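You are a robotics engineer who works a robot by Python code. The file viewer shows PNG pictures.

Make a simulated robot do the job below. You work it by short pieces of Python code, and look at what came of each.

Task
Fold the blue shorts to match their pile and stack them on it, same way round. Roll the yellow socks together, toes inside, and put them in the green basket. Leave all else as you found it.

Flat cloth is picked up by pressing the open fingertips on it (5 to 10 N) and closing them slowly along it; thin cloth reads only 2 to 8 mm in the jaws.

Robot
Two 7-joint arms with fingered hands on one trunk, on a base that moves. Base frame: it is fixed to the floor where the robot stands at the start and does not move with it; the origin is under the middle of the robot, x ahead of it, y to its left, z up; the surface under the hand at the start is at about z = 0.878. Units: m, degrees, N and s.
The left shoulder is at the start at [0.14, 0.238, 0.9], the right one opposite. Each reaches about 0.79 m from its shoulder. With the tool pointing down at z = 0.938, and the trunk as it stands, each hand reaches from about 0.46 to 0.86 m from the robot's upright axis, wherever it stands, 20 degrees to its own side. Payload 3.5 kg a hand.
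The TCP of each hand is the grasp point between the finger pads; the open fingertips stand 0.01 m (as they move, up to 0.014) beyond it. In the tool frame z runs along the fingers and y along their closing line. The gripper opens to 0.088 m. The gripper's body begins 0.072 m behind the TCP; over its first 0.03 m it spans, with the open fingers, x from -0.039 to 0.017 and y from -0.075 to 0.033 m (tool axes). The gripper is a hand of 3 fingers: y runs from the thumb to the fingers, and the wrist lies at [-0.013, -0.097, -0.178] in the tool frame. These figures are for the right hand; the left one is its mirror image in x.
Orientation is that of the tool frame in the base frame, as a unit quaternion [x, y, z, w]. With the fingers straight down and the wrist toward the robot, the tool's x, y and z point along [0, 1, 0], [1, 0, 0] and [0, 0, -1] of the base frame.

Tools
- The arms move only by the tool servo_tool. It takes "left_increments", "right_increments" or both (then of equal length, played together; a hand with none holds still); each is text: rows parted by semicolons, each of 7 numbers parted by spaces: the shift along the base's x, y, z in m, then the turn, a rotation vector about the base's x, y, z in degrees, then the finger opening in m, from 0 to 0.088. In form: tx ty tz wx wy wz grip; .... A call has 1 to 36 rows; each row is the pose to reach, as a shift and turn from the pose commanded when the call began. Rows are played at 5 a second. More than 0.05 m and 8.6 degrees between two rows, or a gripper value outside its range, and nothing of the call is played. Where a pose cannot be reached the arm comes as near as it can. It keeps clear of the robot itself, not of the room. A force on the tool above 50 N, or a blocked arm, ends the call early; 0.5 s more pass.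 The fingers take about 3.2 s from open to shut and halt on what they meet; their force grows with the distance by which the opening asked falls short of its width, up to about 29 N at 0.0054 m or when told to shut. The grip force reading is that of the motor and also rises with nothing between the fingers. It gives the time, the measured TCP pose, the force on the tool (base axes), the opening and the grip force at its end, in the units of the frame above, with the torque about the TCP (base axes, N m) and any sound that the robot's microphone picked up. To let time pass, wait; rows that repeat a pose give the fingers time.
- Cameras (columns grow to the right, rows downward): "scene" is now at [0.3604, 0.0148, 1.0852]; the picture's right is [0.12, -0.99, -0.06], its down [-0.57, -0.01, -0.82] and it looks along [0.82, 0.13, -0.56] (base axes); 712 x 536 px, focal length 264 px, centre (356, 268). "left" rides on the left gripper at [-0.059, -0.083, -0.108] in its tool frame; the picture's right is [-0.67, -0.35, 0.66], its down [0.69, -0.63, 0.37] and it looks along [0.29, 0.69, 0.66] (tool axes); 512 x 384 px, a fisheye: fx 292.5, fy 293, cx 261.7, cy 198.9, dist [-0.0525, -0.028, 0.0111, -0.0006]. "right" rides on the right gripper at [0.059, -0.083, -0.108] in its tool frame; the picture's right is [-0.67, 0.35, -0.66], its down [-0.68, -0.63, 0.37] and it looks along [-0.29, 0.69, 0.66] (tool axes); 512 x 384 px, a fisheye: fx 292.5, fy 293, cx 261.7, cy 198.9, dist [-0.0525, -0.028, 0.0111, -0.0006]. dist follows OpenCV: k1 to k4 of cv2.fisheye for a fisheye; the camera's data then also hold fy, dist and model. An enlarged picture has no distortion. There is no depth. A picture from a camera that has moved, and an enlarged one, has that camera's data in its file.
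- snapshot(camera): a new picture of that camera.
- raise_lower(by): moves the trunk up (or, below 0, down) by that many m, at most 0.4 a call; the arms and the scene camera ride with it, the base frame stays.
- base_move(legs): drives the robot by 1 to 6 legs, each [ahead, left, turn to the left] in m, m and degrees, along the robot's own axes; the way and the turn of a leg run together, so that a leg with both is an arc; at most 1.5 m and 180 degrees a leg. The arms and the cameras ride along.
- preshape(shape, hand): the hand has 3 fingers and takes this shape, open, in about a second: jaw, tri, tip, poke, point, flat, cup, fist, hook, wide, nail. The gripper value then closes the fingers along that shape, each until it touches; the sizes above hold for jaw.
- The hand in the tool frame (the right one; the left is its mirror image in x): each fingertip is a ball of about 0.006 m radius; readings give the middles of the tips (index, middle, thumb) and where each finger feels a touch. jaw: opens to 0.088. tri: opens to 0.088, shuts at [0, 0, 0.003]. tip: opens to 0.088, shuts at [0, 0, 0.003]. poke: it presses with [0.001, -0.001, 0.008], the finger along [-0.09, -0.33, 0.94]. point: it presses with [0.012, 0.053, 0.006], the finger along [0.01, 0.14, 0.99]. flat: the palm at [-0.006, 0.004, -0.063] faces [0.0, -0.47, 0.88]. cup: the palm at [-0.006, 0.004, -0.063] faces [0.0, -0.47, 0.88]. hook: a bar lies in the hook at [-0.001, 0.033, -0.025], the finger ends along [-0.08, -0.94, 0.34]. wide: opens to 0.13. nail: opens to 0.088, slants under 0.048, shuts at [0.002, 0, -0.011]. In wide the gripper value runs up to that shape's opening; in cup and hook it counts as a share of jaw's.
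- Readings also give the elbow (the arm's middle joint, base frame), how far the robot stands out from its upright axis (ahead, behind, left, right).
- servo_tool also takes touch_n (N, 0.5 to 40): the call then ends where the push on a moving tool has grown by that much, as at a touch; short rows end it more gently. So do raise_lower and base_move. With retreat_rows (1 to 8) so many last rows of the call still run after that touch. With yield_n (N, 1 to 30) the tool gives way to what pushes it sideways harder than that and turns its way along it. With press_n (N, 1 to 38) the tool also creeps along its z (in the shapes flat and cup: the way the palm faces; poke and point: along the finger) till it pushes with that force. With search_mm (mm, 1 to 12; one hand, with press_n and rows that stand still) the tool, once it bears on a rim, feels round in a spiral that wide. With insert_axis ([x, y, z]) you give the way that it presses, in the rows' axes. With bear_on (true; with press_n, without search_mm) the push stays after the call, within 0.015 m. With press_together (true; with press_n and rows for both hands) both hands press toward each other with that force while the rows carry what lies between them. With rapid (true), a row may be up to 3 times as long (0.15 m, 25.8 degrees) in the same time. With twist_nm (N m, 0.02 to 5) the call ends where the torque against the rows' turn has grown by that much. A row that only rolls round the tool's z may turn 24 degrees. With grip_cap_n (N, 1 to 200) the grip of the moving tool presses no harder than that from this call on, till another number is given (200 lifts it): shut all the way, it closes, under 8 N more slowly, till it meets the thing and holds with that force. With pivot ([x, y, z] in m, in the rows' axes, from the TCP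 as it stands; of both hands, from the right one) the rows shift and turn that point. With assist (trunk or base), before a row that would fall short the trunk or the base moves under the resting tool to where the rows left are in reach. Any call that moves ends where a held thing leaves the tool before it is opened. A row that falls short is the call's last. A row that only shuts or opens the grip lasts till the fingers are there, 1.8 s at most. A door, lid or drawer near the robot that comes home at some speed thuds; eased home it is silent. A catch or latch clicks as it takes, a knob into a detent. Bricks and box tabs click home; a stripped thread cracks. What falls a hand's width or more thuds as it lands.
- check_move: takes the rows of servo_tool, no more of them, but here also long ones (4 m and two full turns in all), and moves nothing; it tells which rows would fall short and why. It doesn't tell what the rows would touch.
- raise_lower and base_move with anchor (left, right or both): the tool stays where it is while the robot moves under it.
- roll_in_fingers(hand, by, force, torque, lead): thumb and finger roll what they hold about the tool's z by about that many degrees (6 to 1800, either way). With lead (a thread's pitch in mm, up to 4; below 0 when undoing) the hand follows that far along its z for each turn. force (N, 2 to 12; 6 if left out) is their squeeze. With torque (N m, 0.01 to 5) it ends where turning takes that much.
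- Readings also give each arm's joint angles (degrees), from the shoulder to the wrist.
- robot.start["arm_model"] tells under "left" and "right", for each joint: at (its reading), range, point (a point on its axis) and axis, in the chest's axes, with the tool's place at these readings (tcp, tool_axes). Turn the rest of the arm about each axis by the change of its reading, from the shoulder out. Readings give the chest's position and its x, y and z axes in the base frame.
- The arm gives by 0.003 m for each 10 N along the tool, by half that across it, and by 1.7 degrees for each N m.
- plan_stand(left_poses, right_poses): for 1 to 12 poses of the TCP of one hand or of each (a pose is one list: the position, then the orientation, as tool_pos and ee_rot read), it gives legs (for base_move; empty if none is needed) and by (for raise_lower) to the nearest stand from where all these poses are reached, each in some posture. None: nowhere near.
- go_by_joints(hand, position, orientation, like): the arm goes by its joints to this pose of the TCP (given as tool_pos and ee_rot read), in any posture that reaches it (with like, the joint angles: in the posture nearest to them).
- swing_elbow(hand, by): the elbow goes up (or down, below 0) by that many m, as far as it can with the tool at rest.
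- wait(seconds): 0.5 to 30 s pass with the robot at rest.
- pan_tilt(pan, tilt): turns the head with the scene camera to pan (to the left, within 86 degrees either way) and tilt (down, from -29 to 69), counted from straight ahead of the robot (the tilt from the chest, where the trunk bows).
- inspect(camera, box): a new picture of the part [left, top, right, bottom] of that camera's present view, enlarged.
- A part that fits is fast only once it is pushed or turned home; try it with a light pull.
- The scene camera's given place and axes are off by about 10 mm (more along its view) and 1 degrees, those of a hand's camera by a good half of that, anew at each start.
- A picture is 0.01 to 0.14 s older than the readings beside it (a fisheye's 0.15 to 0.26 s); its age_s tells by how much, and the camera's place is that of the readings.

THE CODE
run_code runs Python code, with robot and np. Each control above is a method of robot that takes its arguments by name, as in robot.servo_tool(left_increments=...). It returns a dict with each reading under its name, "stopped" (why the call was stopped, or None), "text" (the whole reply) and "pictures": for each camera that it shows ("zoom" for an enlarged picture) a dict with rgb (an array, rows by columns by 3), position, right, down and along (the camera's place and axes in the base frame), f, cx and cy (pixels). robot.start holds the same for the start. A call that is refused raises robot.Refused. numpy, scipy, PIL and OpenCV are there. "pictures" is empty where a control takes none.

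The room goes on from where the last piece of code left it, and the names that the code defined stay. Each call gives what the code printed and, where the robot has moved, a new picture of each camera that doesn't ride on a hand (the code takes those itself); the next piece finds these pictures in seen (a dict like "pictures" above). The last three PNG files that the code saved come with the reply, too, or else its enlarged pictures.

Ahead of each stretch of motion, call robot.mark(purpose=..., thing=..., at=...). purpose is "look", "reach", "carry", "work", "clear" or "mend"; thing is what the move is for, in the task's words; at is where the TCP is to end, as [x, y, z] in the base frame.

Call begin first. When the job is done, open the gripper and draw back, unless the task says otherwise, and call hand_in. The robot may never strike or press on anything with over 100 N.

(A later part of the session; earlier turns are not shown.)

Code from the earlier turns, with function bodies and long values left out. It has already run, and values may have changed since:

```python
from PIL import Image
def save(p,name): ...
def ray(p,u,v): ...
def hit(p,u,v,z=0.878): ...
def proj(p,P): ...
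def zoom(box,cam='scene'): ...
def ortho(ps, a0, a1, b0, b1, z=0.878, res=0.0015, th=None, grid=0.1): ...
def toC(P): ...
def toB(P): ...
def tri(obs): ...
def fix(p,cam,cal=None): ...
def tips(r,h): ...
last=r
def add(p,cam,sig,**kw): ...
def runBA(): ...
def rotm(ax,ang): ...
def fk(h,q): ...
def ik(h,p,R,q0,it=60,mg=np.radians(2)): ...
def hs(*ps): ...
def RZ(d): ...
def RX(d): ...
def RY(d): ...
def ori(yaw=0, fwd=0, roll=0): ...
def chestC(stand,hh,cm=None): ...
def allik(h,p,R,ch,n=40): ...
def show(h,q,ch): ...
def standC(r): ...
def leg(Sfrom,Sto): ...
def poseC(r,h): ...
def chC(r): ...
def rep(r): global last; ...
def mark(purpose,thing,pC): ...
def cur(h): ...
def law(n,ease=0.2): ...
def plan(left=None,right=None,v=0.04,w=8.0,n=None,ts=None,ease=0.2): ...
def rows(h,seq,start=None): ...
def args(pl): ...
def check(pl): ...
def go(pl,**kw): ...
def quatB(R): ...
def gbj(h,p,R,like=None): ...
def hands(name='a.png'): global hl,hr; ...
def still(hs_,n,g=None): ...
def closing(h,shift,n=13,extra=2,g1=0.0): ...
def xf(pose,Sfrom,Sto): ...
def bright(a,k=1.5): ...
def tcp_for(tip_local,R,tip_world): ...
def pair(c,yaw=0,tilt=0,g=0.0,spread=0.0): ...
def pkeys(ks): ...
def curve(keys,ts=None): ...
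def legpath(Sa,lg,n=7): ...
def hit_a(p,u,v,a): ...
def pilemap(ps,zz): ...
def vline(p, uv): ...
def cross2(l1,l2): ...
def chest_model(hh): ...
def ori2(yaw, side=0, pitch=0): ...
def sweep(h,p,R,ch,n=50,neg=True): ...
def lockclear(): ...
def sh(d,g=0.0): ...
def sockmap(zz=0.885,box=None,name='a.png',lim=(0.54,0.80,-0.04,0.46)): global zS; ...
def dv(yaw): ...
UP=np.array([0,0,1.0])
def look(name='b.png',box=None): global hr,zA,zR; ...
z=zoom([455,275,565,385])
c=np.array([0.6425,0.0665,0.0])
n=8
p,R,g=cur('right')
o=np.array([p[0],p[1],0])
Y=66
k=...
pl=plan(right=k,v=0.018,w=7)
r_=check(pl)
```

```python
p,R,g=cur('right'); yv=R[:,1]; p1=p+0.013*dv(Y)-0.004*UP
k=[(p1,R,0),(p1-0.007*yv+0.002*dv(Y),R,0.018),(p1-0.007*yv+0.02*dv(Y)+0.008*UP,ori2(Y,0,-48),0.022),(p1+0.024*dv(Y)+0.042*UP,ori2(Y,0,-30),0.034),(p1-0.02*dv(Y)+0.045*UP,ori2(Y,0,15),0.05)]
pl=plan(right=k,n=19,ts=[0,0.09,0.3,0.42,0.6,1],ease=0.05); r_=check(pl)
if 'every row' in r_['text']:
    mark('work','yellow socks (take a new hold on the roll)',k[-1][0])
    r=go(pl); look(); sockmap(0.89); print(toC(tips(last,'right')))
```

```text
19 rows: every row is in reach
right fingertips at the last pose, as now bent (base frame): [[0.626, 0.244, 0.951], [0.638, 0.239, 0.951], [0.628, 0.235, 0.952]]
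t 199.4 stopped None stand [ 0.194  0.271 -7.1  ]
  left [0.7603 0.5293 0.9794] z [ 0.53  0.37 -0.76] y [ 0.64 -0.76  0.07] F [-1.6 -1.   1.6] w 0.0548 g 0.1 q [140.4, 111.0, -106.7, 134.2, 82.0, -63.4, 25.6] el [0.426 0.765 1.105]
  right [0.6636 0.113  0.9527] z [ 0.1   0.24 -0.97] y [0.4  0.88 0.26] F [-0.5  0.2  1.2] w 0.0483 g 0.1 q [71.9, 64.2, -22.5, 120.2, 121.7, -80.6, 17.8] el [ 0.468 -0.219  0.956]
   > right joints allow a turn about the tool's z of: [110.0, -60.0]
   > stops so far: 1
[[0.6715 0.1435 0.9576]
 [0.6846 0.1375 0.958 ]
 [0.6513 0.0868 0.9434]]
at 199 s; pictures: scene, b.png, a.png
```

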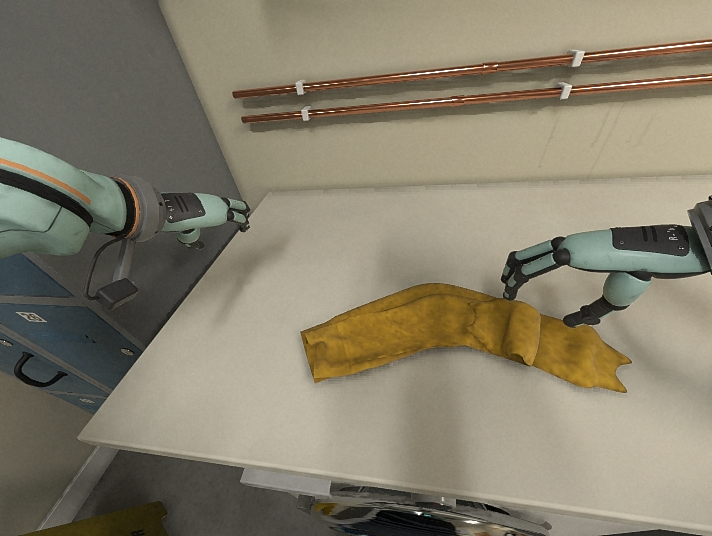

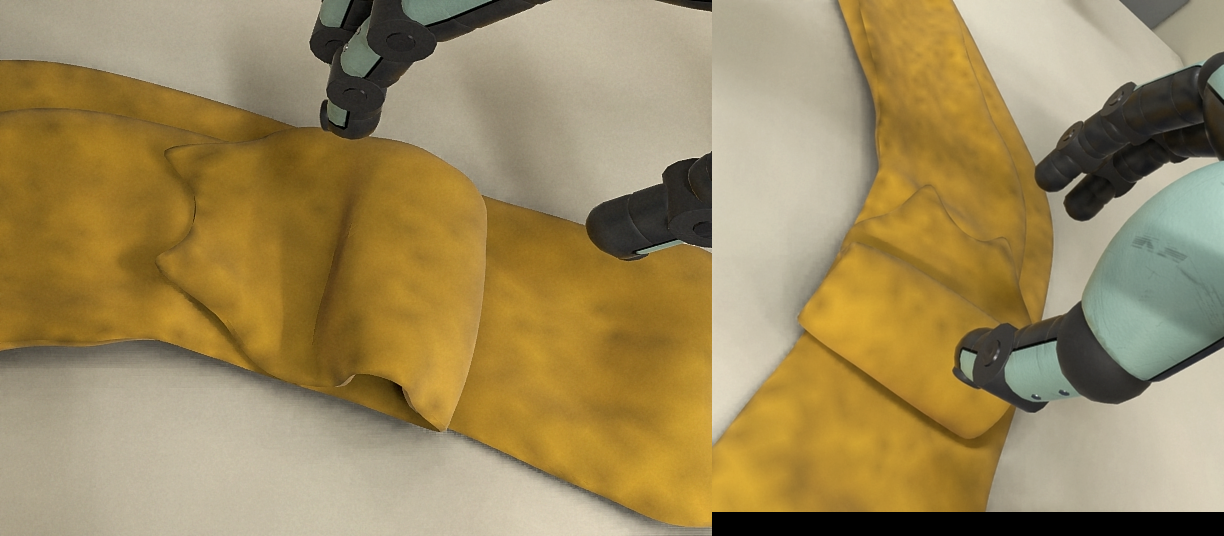

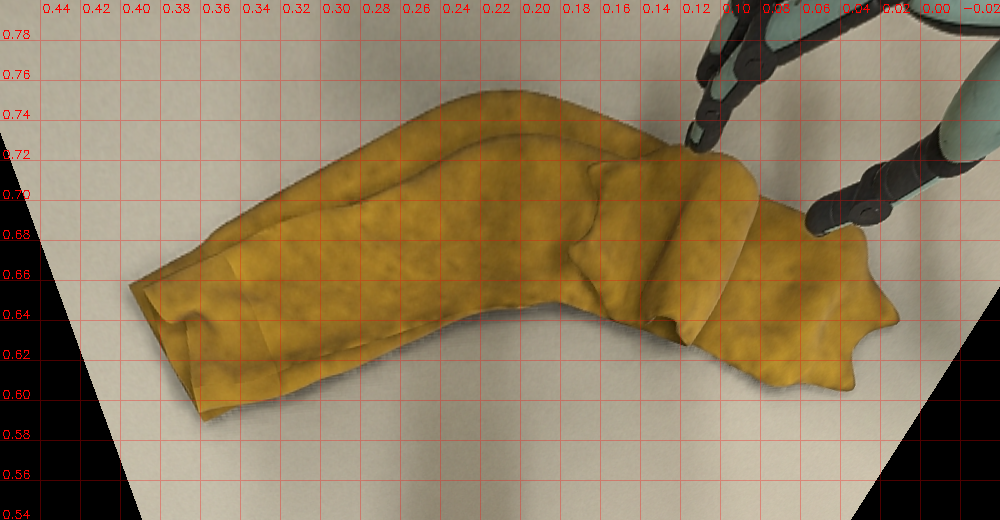

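```python
Y=66; f0=np.array([0.668,0.100,0.0])
def fing(tipc,R,g,which='fingers'):
    # TCP that puts the middle of the fingertips (or the thumb) at tipc
    loc=np.array([-0.002,0.006+g/2,0.003]) if which=='fingers' else np.array([0,-0.006-g/2,0.002])
    return (np.array(tipc)-R@loc,R,g)
Rq=ori2(Y,0,-8)
k=[fing(f0+0.088*dv(Y)+0.925*UP,Rq,0.075),fing(f0+0.088*dv(Y)+0.895*UP,Rq,0.08),fing(f0+0.07*dv(Y)+0.8915*UP,Rq,0.08),fing(f0-0.005*dv(Y)+0.8925*UP,Rq,0.08),fing(f0-0.022*dv(Y)+0.915*UP,ori2(Y,0,-3),0.075)]
pl=plan(right=k,n=19,ts=[0,0.3,0.42,0.52,0.88,1],ease=0.08); r_=check(pl)
if 'every row' in r_['text']:
    mark('mend','yellow socks (lay the upper toe back)',k[-1][0])
    r=go(pl); FOC=np.array([0.655,0.07,0.89]); look(); sockmap(0.885); print(toC(tips(last,'right')))
```

```text
19 rows: every row is in reach
right fingertips at the last pose, as now bent (base frame): [[0.622, 0.191, 0.916], [0.636, 0.188, 0.916], [0.613, 0.13, 0.92]]
t 203.7 stopped None stand [ 0.194  0.271 -7.1  ]
  left [0.7603 0.5292 0.9793] z [ 0.53  0.37 -0.76] y [ 0.64 -0.76  0.07] F [-1.4 -0.5  1.3] w 0.0548 g 0.0 q [140.2, 110.8, -106.9, 134.2, 81.6, -63.1, 25.8] el [0.426 0.765 1.106]
  right [0.6397 0.0411 0.9199] z [-0.02 -0.05 -1.  ] y [ 0.4   0.91 -0.05] F [-0.5  0.6 -0.3] w 0.077 g 0.0 q [74.6, 75.9, -30.2, 119.7, 132.6, -91.6, 15.7] el [ 0.435 -0.244  1.   ]
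   > right joints allow a turn about the tool's z of: [110.0, -40.0]
   > stops so far: 1
[[0.6518 0.0819 0.9139]
 [0.6659 0.0774 0.9148]
 [0.6224 0.002  0.9193]]
at 204 s; pictures: scene, b.png, a.png
```

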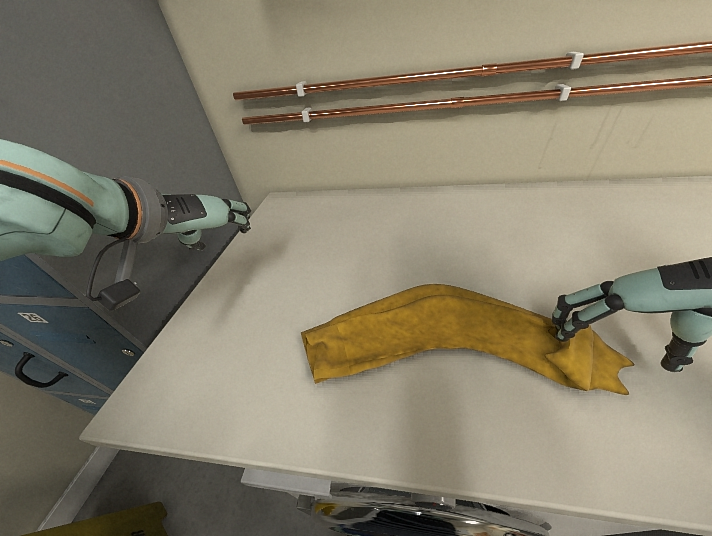

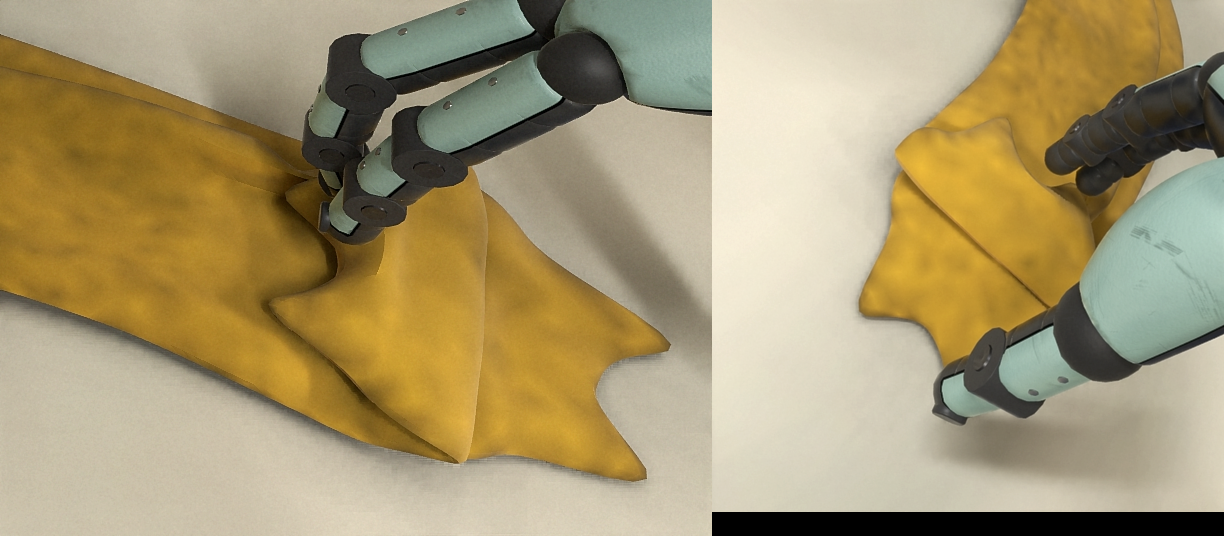

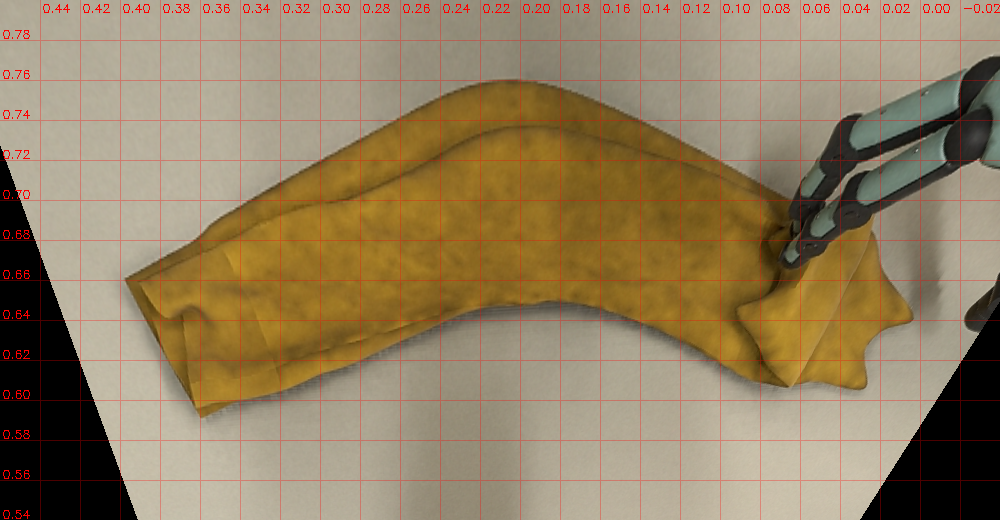

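```python
print(FOC)
hands(); look()
```

```text
[0.655 0.07  0.89 ]
at 204 s; pictures: a.png, b.png
```

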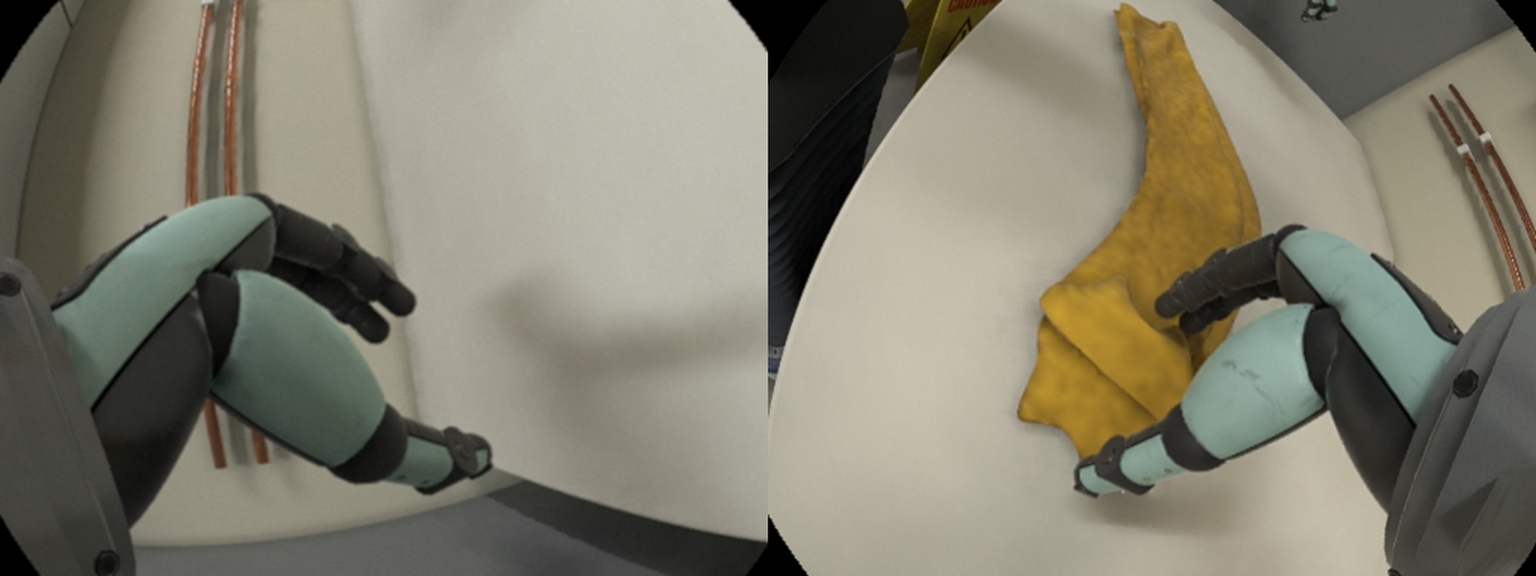

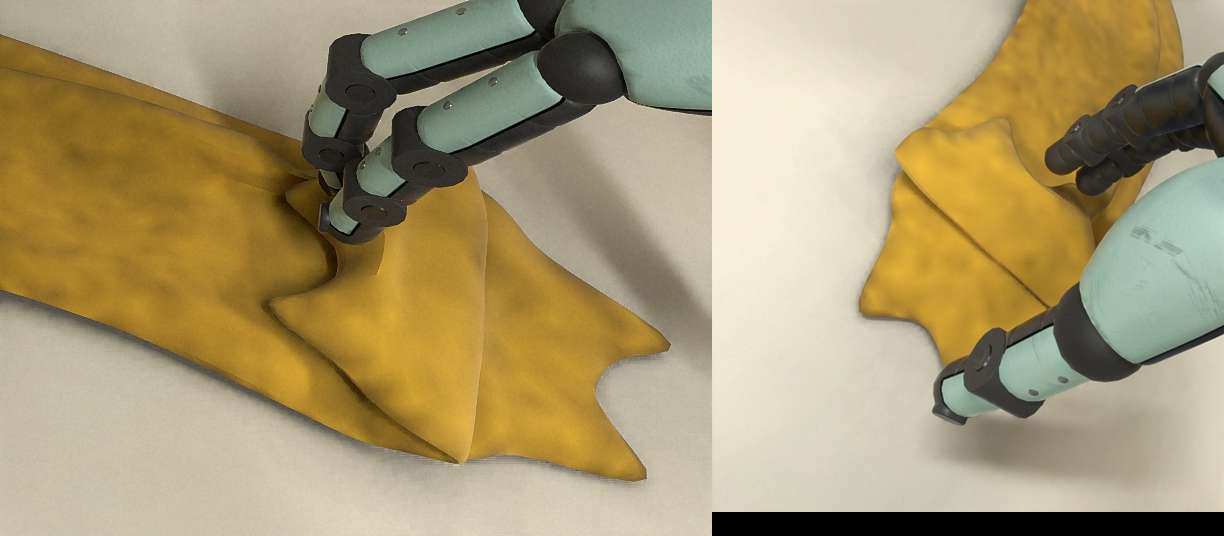

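```python
A=fix(zA,'scene'); Rr=fix(zR,'right')
pts={'low near spike':((645,477),(150,312)),'low notch':((597,388),(213,325)),'up near corner':((462,460),(185,152)),'up near spike':((270,302),(293,120)),'up notch':((335,268),(326,172))}
for k,(a_,b_) in pts.items():
    X,e=tri([(A,*a_),(Rr,*b_)]); print(k,toC(X).round(4),np.round(e,4))
for k,uv,z in (('low far spike',(668,348),0.881),('low far edge',(535,245),0.881),('low far at fold',(488,200),0.881),('fold mid',(487,320),0.89),('fold far',(472,172),0.892),('up far spike',(287,195),0.895),('low near edge',(520,455),0.881)):
    print(k,toC(hit(A,*uv,z=z)).round(4))
im=ortho([A],0.57,0.74,-0.02,0.16,z=0.884,res=0.0003,grid=0.02); im2=ortho([Rr],0.57,0.74,-0.02,0.16,z=0.884,res=0.0003,grid=0.02)
Image.fromarray(np.hstack([im,im2])).save('a.png')
print(np.round([toC(t) for t in tips(last,'right')],4), last['right_fingertips'])
```

```text
low near spike [0.6105 0.0211 0.8764] [0. 0.]
low notch [0.6309 0.021  0.878 ] [0.0006 0.0006]
up near corner [0.6052 0.0674 0.8888] [0.0003 0.0003]
up near spike [0.6422 0.0953 0.8903] [0.001 0.001]
up notch [0.6536 0.0772 0.8942] [0.0014 0.0014]
low far spike [0.642  0.0011 0.881 ]
low far edge [0.6707 0.0165 0.881 ]
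low far at fold [0.6848 0.0212 0.881 ]
fold mid [0.6417 0.0456 0.89  ]
fold far [0.686  0.0294 0.892 ]
up far spike [0.6737 0.0814 0.895 ]
low near edge [0.6115 0.0489 0.881 ]
[[0.6518 0.0819 0.9139]
 [0.6659 0.0774 0.9148]
 [0.6224 0.002  0.9193]] [[0.0054, 0.0425, 0.0038], [-0.0093, 0.044, 0.0028], [0.0001, -0.0426, 0.0028]]
at 204 s; pictures: a.png
```

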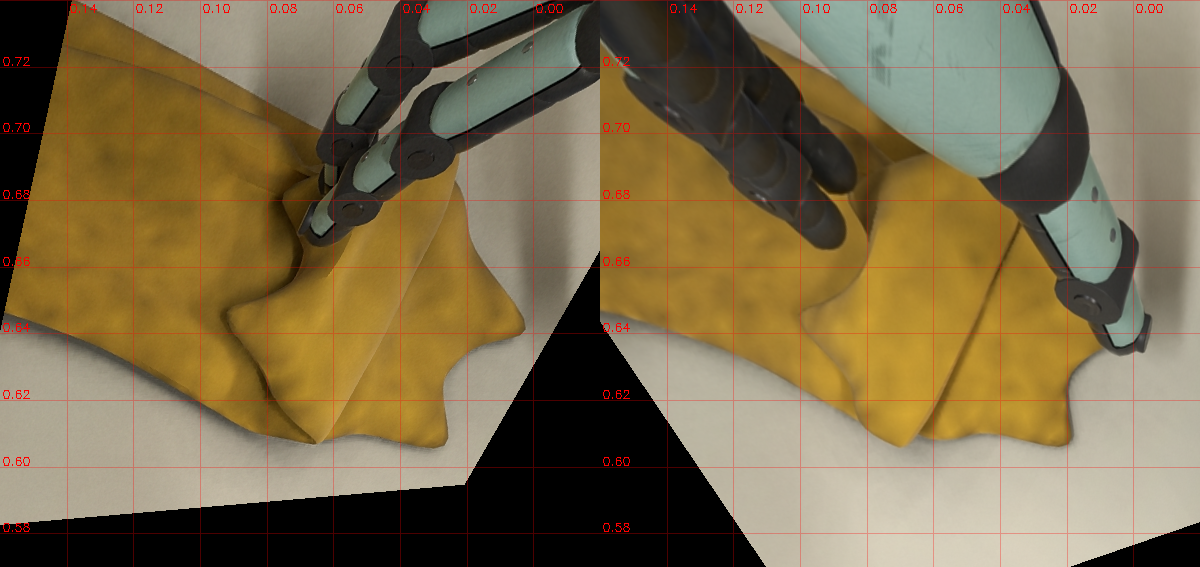

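```python
YW=65
th=np.array([0.6335,0.0265,0.886]); g=0.032
R1=ori2(YW,0,6)
p1,_,_=fing(th,R1,g,'thumb'); p1[2]=0.8955
print(p1)
mark('reach','yellow socks',p1-np.array([0,0,0.004]))
pl=plan(right=[(p1+np.array([0,0,0.012]),ori2(YW,0,4),g+0.008),(p1,R1,g)],n=9)
check(pl); go(pl)
go(still(['right'],6),press_n=6,insert_axis=[0,0,-1])
print(np.round([toC(t) for t in tips(last,'right')],4))
FOC=np.array([0.65,0.06,0.89]); look()
```

```text
[0.6427 0.0461 0.8955]
9 rows: every row is in reach
right fingertips at the last pose, as now bent (base frame): [[0.628, 0.208, 0.896], [0.641, 0.205, 0.897], [0.612, 0.125, 0.888]]
t 206.0 stopped None stand [ 0.194  0.271 -7.1  ]
  left [0.7602 0.5291 0.9795] z [ 0.53  0.37 -0.76] y [ 0.64 -0.76  0.07] F [-1.4 -0.6  1.4] w 0.0548 g 0.1 q [140.2, 110.8, -106.9, 134.2, 81.6, -63.1, 25.8] el [0.426 0.765 1.107]
  right [0.6421 0.0458 0.8961] z [ 0.05  0.1  -0.99] y [0.42 0.9  0.11] F [-0.2  1.3  0.2] w 0.0319 g 0.0 q [61.1, 75.7, -22.2, 122.5, 125.8, -79.3, 7.7] el [ 0.41  -0.254  0.968]
   > right joints allow a turn about the tool's z of: [110.0, -50.0]
   > stops so far: 1
t 207.5 stopped None stand [ 0.194  0.271 -7.1  ]
  left [0.7602 0.5292 0.9791] z [ 0.53  0.37 -0.76] y [ 0.64 -0.76  0.07] F [-1.4 -0.3  1.5] w 0.0548 g 0.0 q [140.1, 110.8, -107.0, 134.1, 81.5, -63.0, 25.8] el [0.426 0.765 1.107]
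  right [0.6419 0.0455 0.8913] z [ 0.05  0.1  -0.99] y [0.42 0.9  0.11] F [-0.7 -0.6  6.2] w 0.0316 g 0.0 q [60.4, 75.5, -22.4, 122.6, 125.2, -78.9, 7.2] el [ 0.409 -0.254  0.966]
   > right joints allow a turn about the tool's z of: [110.0, -60.0]
   > stops so far: 1
[[0.6473 0.0683 0.8908]
 [0.6594 0.0618 0.8903]
 [0.6325 0.0259 0.8869]]
at 208 s; pictures: scene, b.png
```

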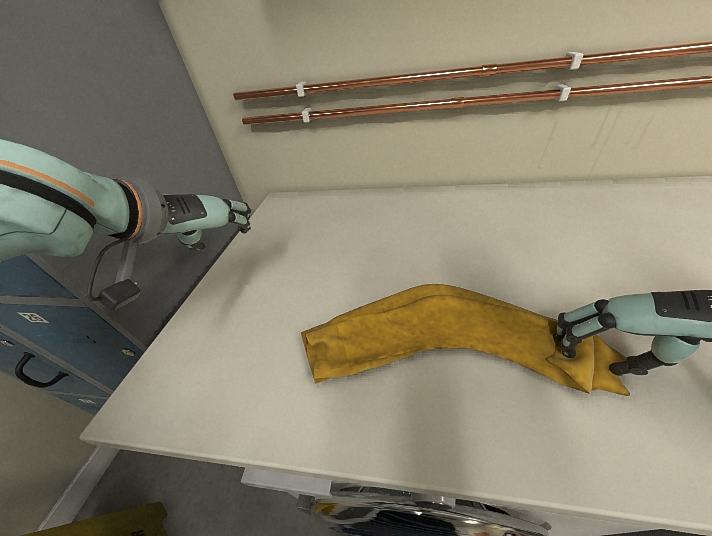

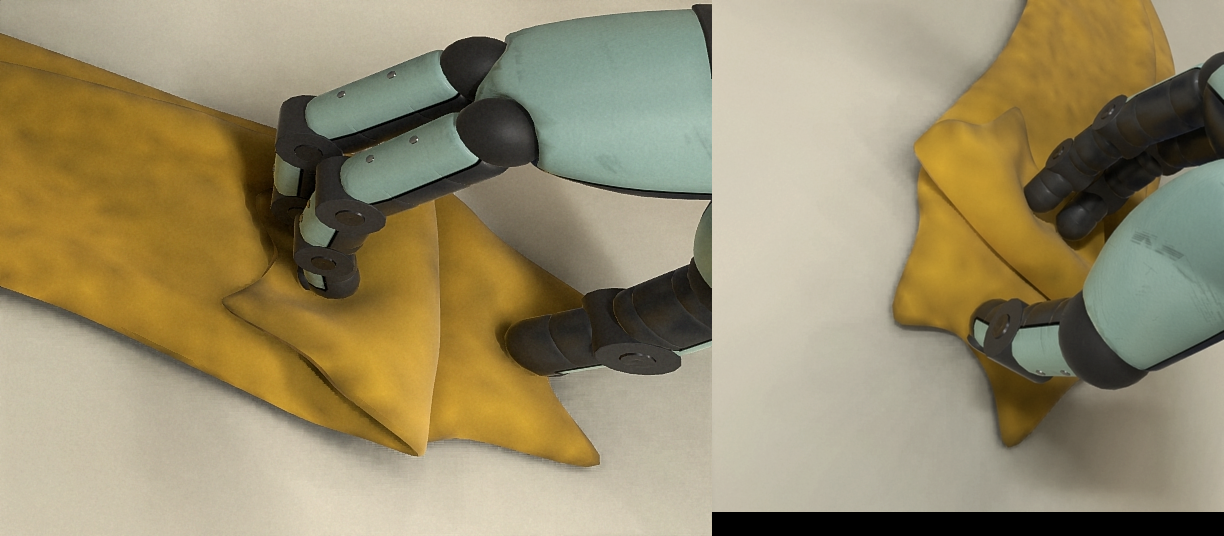

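```python
print([l for l in last['text'].split('\n') if l.startswith('right_') and ('finger' in l or 'touch' in l or 'torque' in l)])
p,R,g=cur('right'); d=dv(YW); n=9
rows=[]
for i in list(range(1,n+1))+[n,n]:
    k=i/n; gi=g*(1-k); span=max(gi,0.007)+0.012
    rows.append((p+d*(g-max(gi,0.007))/2, ori2(YW,0,np.degrees(np.arcsin(0.0047/span))), gi))
mark('work','yellow socks',rows[-1][0])
go({'right':rows},press_n=6,insert_axis=[0,0,-1])
print(np.round([toC(t) for t in tips(last,'right')],4))
look()
```

```text
['right_fingertips: [[0.0047, 0.0228, 0.0029], [-0.009, 0.0219, 0.0034], [0.0003, -0.0221, 0.0021]]']
Traceback (most recent call last):
  File "code89", line 8, in <module>
    go({'right':rows},press_n=6,insert_axis=[0,0,-1])
    ~~^^^^^^^^^^^^^^^^^^^^^^^^^^^^^^^^^^^^^^^^^^^^^^^
  File "code18", line 43, in go
    r=robot.servo_tool(**args(part),**kw)
                         ~~~~^^^^^^
  File "code18", line 33, in args
    def args(pl): return {h+'_increments':rows(h,s) for h,s in pl.items()}
                                          ~~~~^^^^^
TypeError: 'list' object is not callable
at 208 s; pictures: none, as the robot has not moved
```

```python
import linecache
seq_=rows
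src=''.join(linecache.getlines('code18'))
exec(src[src.index('def rows('):src.index('def args(')])
go({'right':seq_},press_n=6,insert_axis=[0,0,-1])
print(np.round([toC(t) for t in tips(last,'right')],4))
look()
```

```text
t 210.5 stopped None stand [ 0.194  0.271 -7.1  ]
  left [0.7603 0.5293 0.9793] z [ 0.53  0.37 -0.76] y [ 0.64 -0.76  0.07] F [-1.9 -0.5  1.5] w 0.0548 g 0.1 q [140.1, 110.8, -106.9, 134.1, 81.6, -63.1, 25.8] el [0.426 0.765 1.107]
  right [0.6471 0.0573 0.8916] z [ 0.1   0.22 -0.97] y [0.41 0.88 0.25] F [-0.2  0.4  5.3] w 0.0 g 29.1 q [53.9, 72.9, -17.2, 123.0, 123.1, -72.0, 1.8] el [ 0.399 -0.254  0.942]
   > right joints allow a turn about the tool's z of: [110.0, -60.0]
   > stops so far: 1
[[0.6445 0.0647 0.8884]
 [0.6566 0.0603 0.8888]
 [0.644  0.0505 0.8864]]
at 211 s; pictures: scene, b.png
```

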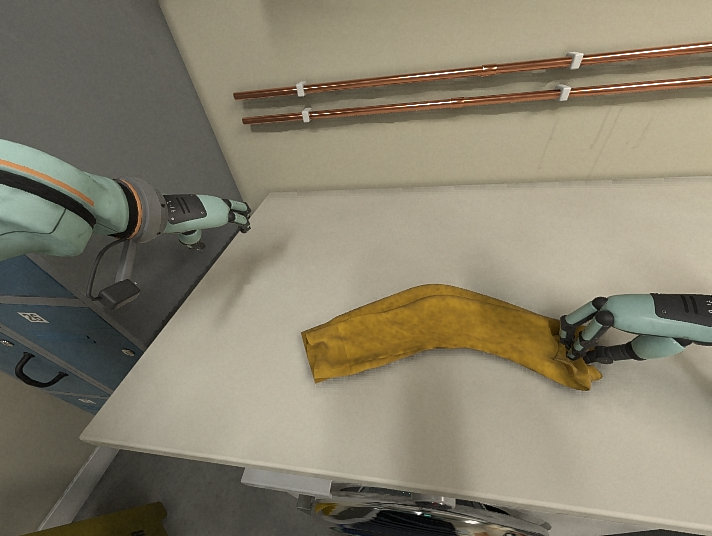

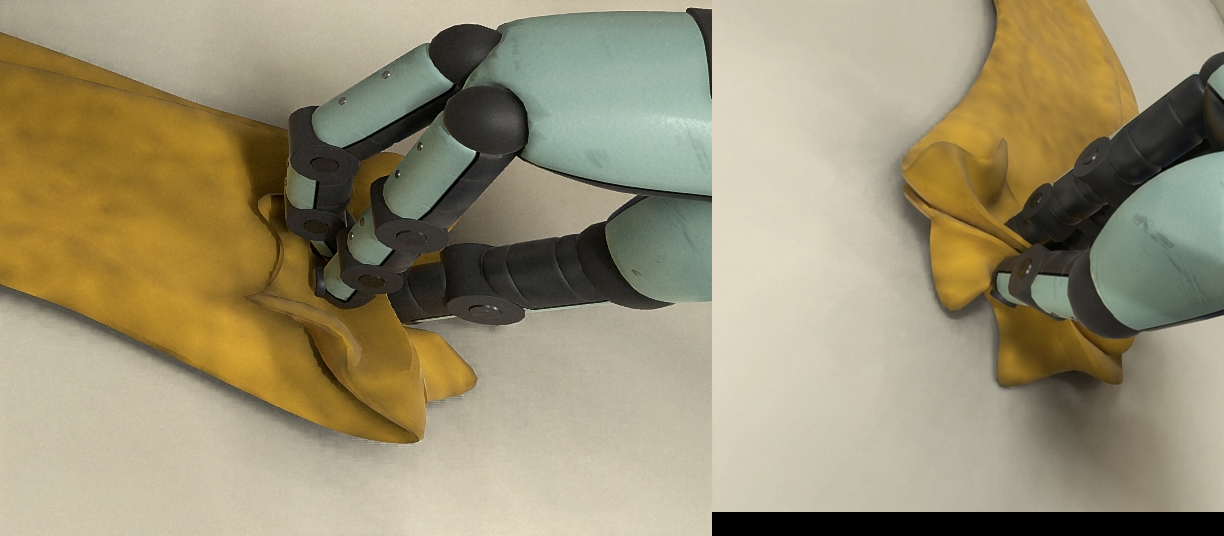

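```python
O=np.array([0.6325,0.022,0.0])
def S(s,z,off=0.0,yaw=None): 
    d=dv(YW if yaw is None else yaw); return O+d*s+np.array([-d[1],d[0],0])*off+np.array([0,0,z])
keys=[(S(0.050,0.908),ori2(YW,0,-3),0.0),(S(0.075,0.916),ori2(YW,0,-30),0.0),(S(0.100,0.908),ori2(YW,0,-56),0.0)]
pl=plan(right=keys,w=6.5); check(pl)
mark('work','yellow socks',keys[-1][0]); go(pl)
print(np.round([toC(t) for t in tips(last,'right')],4))
FOC=np.array([0.665,0.10,0.89]); look()
```

```text
13 rows: every row is in reach
right fingertips at the last pose, as now bent (base frame): [[0.637, 0.238, 0.9], [0.649, 0.236, 0.899], [0.639, 0.231, 0.911]]
t 213.7 stopped None stand [ 0.194  0.271 -7.1  ]
  left [0.7603 0.5296 0.9793] z [ 0.53  0.37 -0.76] y [ 0.64 -0.76  0.07] F [-1.6 -0.7  1.4] w 0.0548 g 0.2 q [140.2, 110.9, -106.9, 134.2, 81.6, -63.2, 25.8] el [0.426 0.765 1.106]
  right [0.6755 0.1131 0.9065] z [-0.34 -0.75 -0.56] y [ 0.24  0.51 -0.83] F [-2.9 -2.1  1.8] w 0.0 g 28.9 q [120.4, 40.1, -83.7, 87.0, 154.1, -132.6, 47.8] el [ 0.574 -0.054  1.099]
   > right joints allow a turn about the tool's z of: [100.0, -10.0]
   > stops so far: 1
[[0.6707 0.1144 0.8999]
 [0.6816 0.1101 0.9012]
 [0.6724 0.1064 0.9117]]
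at 214 s; pictures: scene, b.png
```

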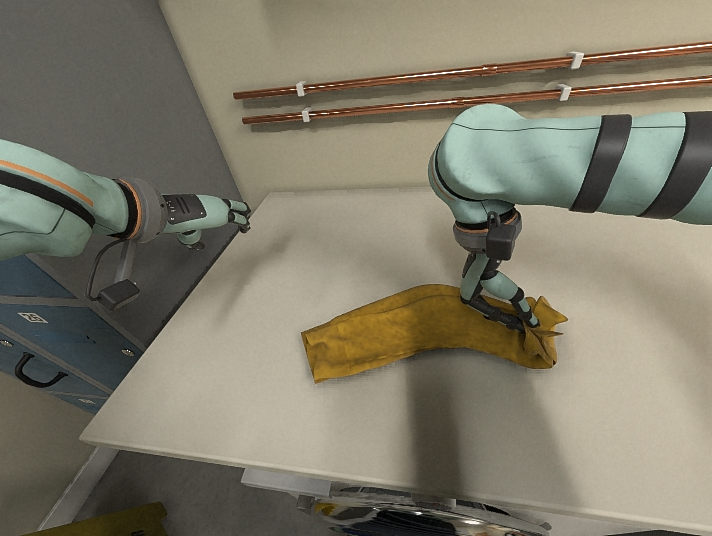

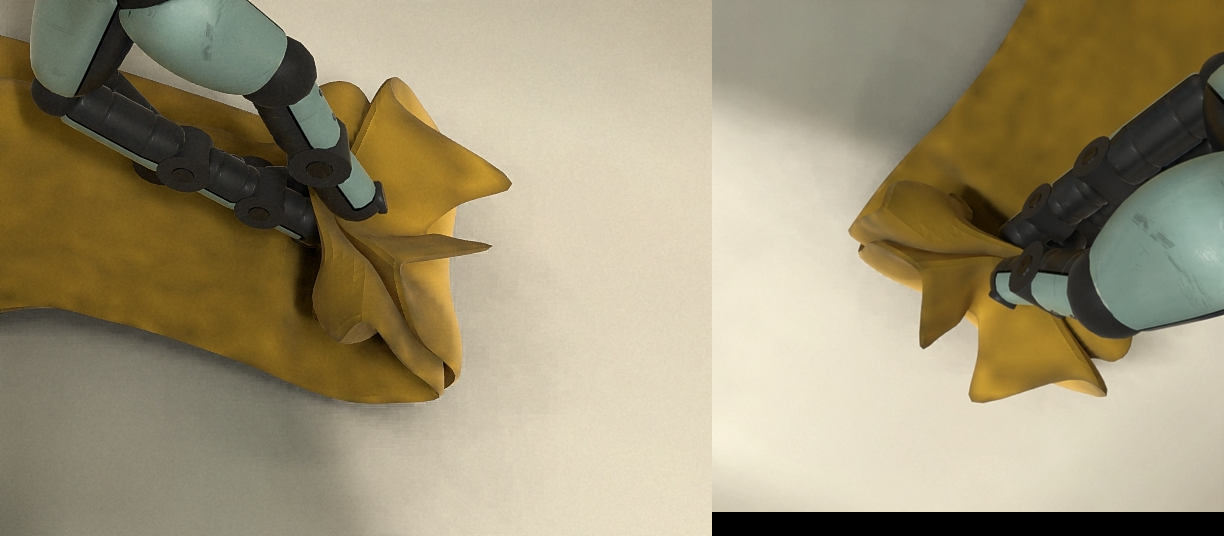

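```python
A=fix(zA,'scene'); Rr=fix(zR,'right')
def sc(X):
    X=np.array(X); d=dv(YW); return np.array([(X-O)@d,(X-O)@np.array([-d[1],d[0],0]),X[2]]).round(4)
pts={'low near spike':((490,247),(924-712,346)),'low far spike':((510,183),(973-712,401)),'up near corner':((440,397),(851-712,233)),'low near corner':((450,385),(861-712,248)),'far lobe':((393,80),(1105-712,394))}
for k,(a_,b_) in pts.items():
    X,e=tri([(A,*a_),(Rr,*b_)]); print(k,toC(X).round(4),sc(toC(X)),np.round(e,4))
for k,uv,z in (('rear mid',(455,270),0.89),('rear far',(456,215),0.89),('rear near',(461,350),0.888)):
    print(k,sc(toC(hit(A,*uv,z=z))))
print([sc(toC(t)) for t in tips(last,'right')])
```

```text
low near spike [0.6548 0.08   0.919 ] [0.062  0.0043 0.919 ] [0.0023 0.0023]
low far spike [0.6723 0.07   0.9228] [ 0.0603 -0.0158  0.9228] [0.0022 0.0022]
up near corner [0.6257 0.0932 0.8962] [0.0617 0.0362 0.8962] [0.0029 0.0029]
low near corner [0.6297 0.0891 0.8954] [0.0596 0.0309 0.8954] [0.003 0.003]
far lobe [0.7034 0.0875 0.927 ] [ 0.0893 -0.0366  0.927 ] [0.0026 0.0026]
rear mid [ 0.0623 -0.0077  0.89  ]
rear far [ 0.0633 -0.0273  0.89  ]
rear near [0.0586 0.0159 0.888 ]
[array([0.0999, 0.0044, 0.8999]), array([ 0.1006, -0.0073,  0.9012]), array([ 0.0933, -0.0005,  0.9117])]
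at 214 s; pictures: none, as the robot has not moved
```

```python
p,R,g=cur('right'); y=R[:,1]; z=R[:,2]
k1=(p-y*0.006-z*0.003,R,0.016)
k2=(S(0.128,0.921),ori2(YW,0,-52),0.028)
k3=(S(0.128,0.945),ori2(YW,0,-30),0.045)
k4=(S(0.095,0.948),ori2(YW,0,0),0.07)
pl=plan(right=[k1,k2,k3,k4],w=7.5); check(pl)
mark('clear','yellow socks',k4[0]); go(pl)
FOC=np.array([0.665,0.10,0.89]); look()
```

```text
15 rows: every row is in reach
right fingertips at the last pose, as now bent (base frame): [[0.636, 0.237, 0.944], [0.648, 0.235, 0.945], [0.638, 0.224, 0.945]]
t 217.6 stopped None stand [ 0.194  0.271 -7.1  ]
  left [0.7603 0.5293 0.9794] z [ 0.53  0.37 -0.76] y [ 0.64 -0.76  0.07] F [-1.7 -0.2  0.3] w 0.0548 g 0.1 q [140.3, 110.9, -106.8, 134.2, 81.8, -63.3, 25.7] el [0.426 0.765 1.106]
  right [0.6727 0.1073 0.9478] z [-0.  0. -1.] y [ 0.42  0.91 -0.  ] F [-0.   0.9 -0.3] w 0.0724 g 0.1 q [86.0, 63.5, -35.6, 113.8, 127.2, -93.7, 25.7] el [ 0.497 -0.2    1.   ]
   > right joints allow a turn about the tool's z of: [150.0, -50.0]
   > stops so far: 1
at 218 s; pictures: scene, b.png
```

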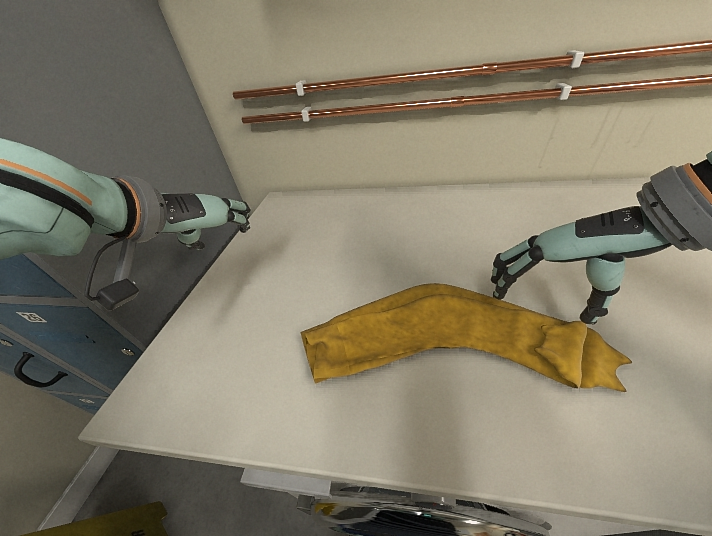

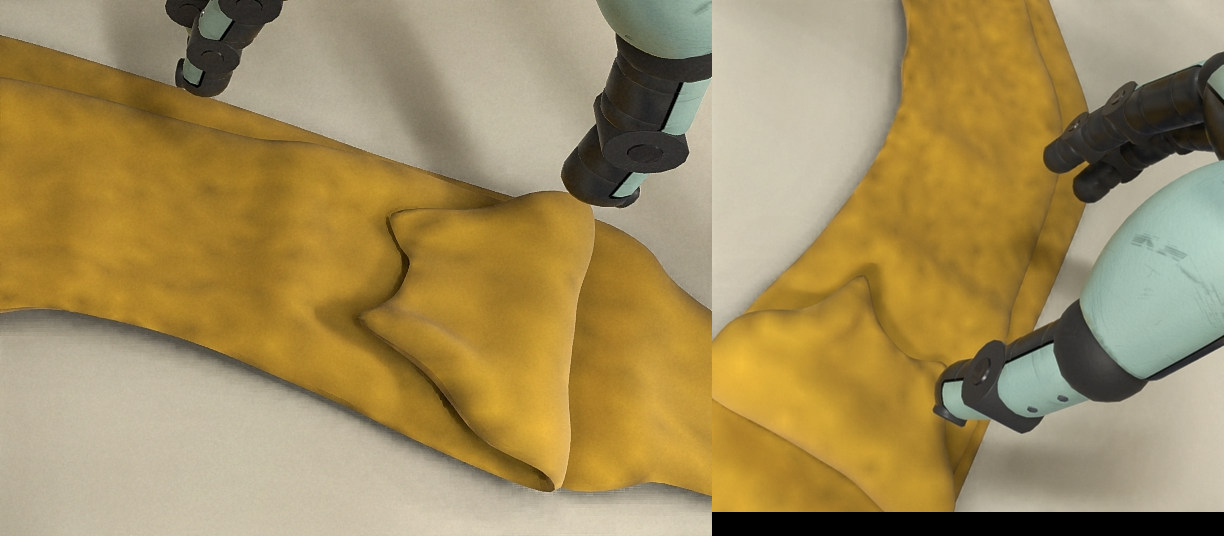

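```python
im=sockmap(0.884,name=None,lim=(0.56,0.78,-0.02,0.26))
zA=zoom([500,300,660,420]); A=fix(zA,'scene')
im2=ortho([A],0.58,0.75,-0.02,0.16,z=0.882,res=0.0003,grid=0.02)
Image.fromarray(im2).save('a.png'); Image.fromarray(zA['rgb']).save('b.png')
```

```text
at 218 s; pictures: a.png, b.png
```

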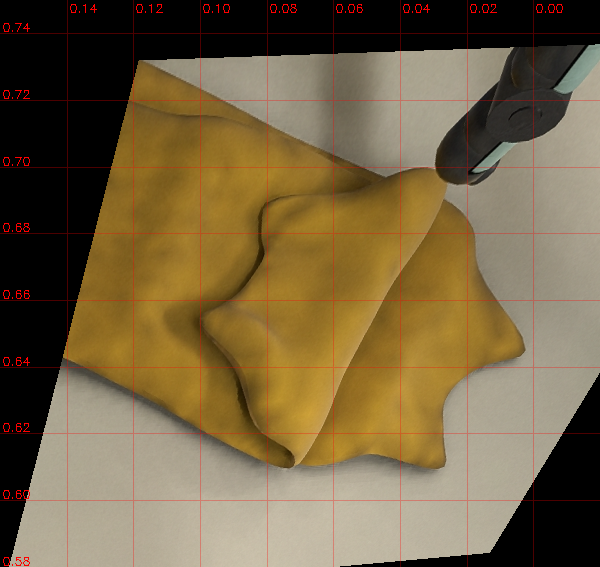

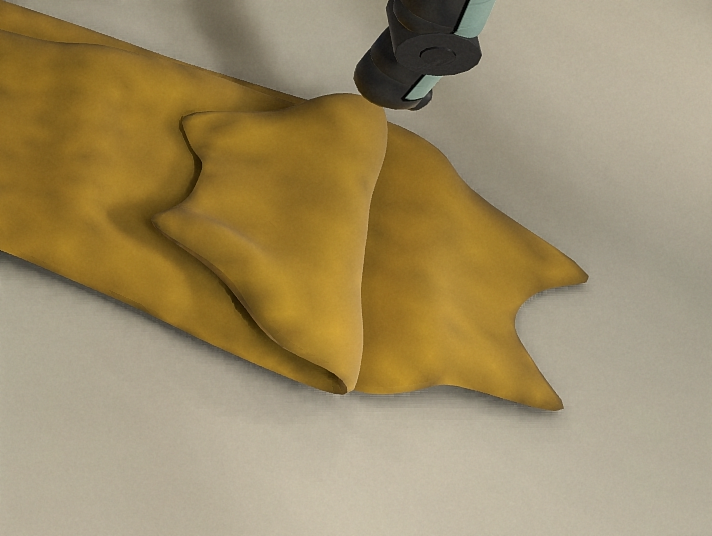

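```python
O=np.array([0.635,0.0255,0.0]); YW=65
gL=0.034
for side in (0,-15,15):
    RL=ori2(YW-180,side,-6)
    pL,_,_=fing(S(0.003,0.886,-0.001),RL,gL,'fingers'); pL[2]=0.8955
    kl=[(np.array([0.74,0.30,0.975]),ori2(-90,side*0.5-15,0),0.045),(pL+np.array([0.008,0.02,0.035]),RL,gL),(pL,RL,gL)]
    kr=[(S(0.0,0.955),ori2(YW,0,8),0.05),(S(-0.10,0.925),ori2(YW,0,14),0.032)]
    pl=plan(left=kl,right=kr); print(side,pL.round(4)); check(pl)
    kl2=kl+[(S(0.04,0.892),ori2(YW-180,side,-14),0.0),(S(0.075,0.916),ori2(YW-180,side,20),0.0),(S(0.10,0.91),ori2(YW-180,side,45),0.0)]
    pl2=plan(left=kl2,right=kr); check(pl2)
```

```text
0 [0.6485 0.0474 0.8955]
19 rows: every row is in reach
left fingertips at the last pose, as now bent (base frame): [[0.616, 0.139, 0.889], [0.63, 0.137, 0.89], [0.636, 0.201, 0.896]]
right fingertips at the last pose, as now bent (base frame): [[0.599, 0.088, 0.931], [0.613, 0.085, 0.931], [0.584, 0.009, 0.912]]
37 rows: every row is in reach
left fingertips at the last pose, as now bent (base frame): [[0.633, 0.218, 0.93], [0.647, 0.216, 0.93], [0.648, 0.262, 0.885]]
right fingertips at the last pose, as now bent (base frame): [[0.599, 0.088, 0.931], [0.613, 0.085, 0.931], [0.584, 0.009, 0.912]]
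-15 [0.6477 0.0477 0.8955]
18 rows: every row is in reach
left fingertips at the last pose, as now bent (base frame): [[0.616, 0.139, 0.887], [0.629, 0.137, 0.892], [0.635, 0.201, 0.896]]
right fingertips at the last pose, as now bent (base frame): [[0.599, 0.088, 0.931], [0.613, 0.085, 0.931], [0.584, 0.009, 0.912]]
36 rows: every row is in reach
left fingertips at the last pose, as now bent (base frame): [[0.634, 0.217, 0.929], [0.648, 0.218, 0.932], [0.649, 0.262, 0.885]]
right fingertips at the last pose, as now bent (base frame): [[0.599, 0.088, 0.931], [0.613, 0.085, 0.931], [0.584, 0.009, 0.912]]
15 [0.6492 0.0472 0.8955]
19 rows: every row is in reach
left fingertips at the last pose, as now bent (base frame): [[0.616, 0.139, 0.89], [0.63, 0.137, 0.887], [0.635, 0.201, 0.897]]
right fingertips at the last pose, as now bent (base frame): [[0.599, 0.088, 0.931], [0.613, 0.085, 0.931], [0.584, 0.009, 0.912]]
38 rows: every row is in reach
left fingertips at the last pose, as now bent (base frame): [[0.632, 0.219, 0.931], [0.645, 0.215, 0.929], [0.647, 0.263, 0.885]]
right fingertips at the last pose, as now bent (base frame): [[0.599, 0.088, 0.931], [0.613, 0.085, 0.931], [0.584, 0.009, 0.912]]
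at 218 s; pictures: scene
```

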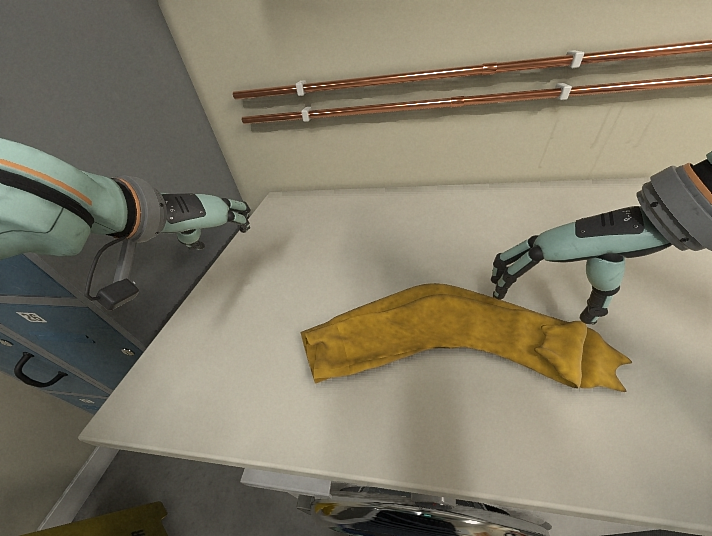

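```python
def pad(pl,n=None):
    n=n or max(len(s) for s in pl.values())
    return {h:list(s)+[s[-1]]*(n-len(s)) for h,s in pl.items()}
RL=ori2(YW-180,0,-6)
pL,_,_=fing(S(0.003,0.886,-0.001),RL,gL,'fingers'); pL[2]=0.8965
kl=[(np.array([0.73,0.27,0.972]),ori2(-95,-12,0),0.045),(pL+np.array([0.006,0.014,0.028]),RL,gL),(pL,RL,gL)]
kr=[(S(0.0,0.95),ori2(YW,0,8),0.05),(S(-0.10,0.925),ori2(YW,0,14),0.032)]
pl=pad({**plan(left=kl,ease=0.3),**plan(right=kr,n=11)})
check(pl); mark('reach','yellow socks',pL); go(pl)
print(np.round([sc(toC(t)) for t in tips(last,'left')],4))
def look3(name='b.png',box=None):
    global zA,zR,zL
    c=proj(fix(robot.snapshot(camera='scene')['pictures']['scene'],'scene'),toB(FOC))[0]
    zA=zoom(box or [c[0]-80,c[1]-60,c[0]+80,c[1]+60]); zR=zoom([100,110,360,370],'right'); zL=zoom([152,110,412,370],'left')
    Image.fromarray(bright(np.array(hs(zA,zR,zL)),1.15)).save(name)
FOC=np.array([0.65,0.06,0.89]); look3()
```

```text
20 rows: every row is in reach
left fingertips at the last pose, as now bent (base frame): [[0.616, 0.139, 0.89], [0.63, 0.137, 0.891], [0.636, 0.201, 0.897]]
right fingertips at the last pose, as now bent (base frame): [[0.599, 0.088, 0.931], [0.613, 0.085, 0.931], [0.584, 0.009, 0.912]]
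t 222.7 stopped None stand [ 0.194  0.271 -7.1  ]
  left [0.6488 0.0482 0.8968] z [ 0.04  0.1  -0.99] y [-0.42 -0.9  -0.11] F [-1.   0.5  1.7] w 0.0351 g 0.2 q [122.9, 22.0, -81.2, 73.0, 142.9, -72.6, -15.4] el [0.632 0.396 1.088]
  right [ 0.5927 -0.0642  0.925 ] z [ 0.1   0.22 -0.97] y [0.41 0.88 0.24] F [-1.4 -0.3 -0.2] w 0.0319 g 0.0 q [22.4, 80.9, 20.4, 117.9, 148.1, -87.7, -11.0] el [ 0.299 -0.279  0.954]
   > left joints allow a turn about the tool's z of: [40.0, -70.0]
   > right joints allow a turn about the tool's z of: [160.0, -20.0]
   > stops so far: 1
[[ 0.0037  0.0021  0.8916]
 [ 0.004  -0.0118  0.8918]
 [ 0.0505 -0.0023  0.8964]]
at 223 s; pictures: scene, b.png
```

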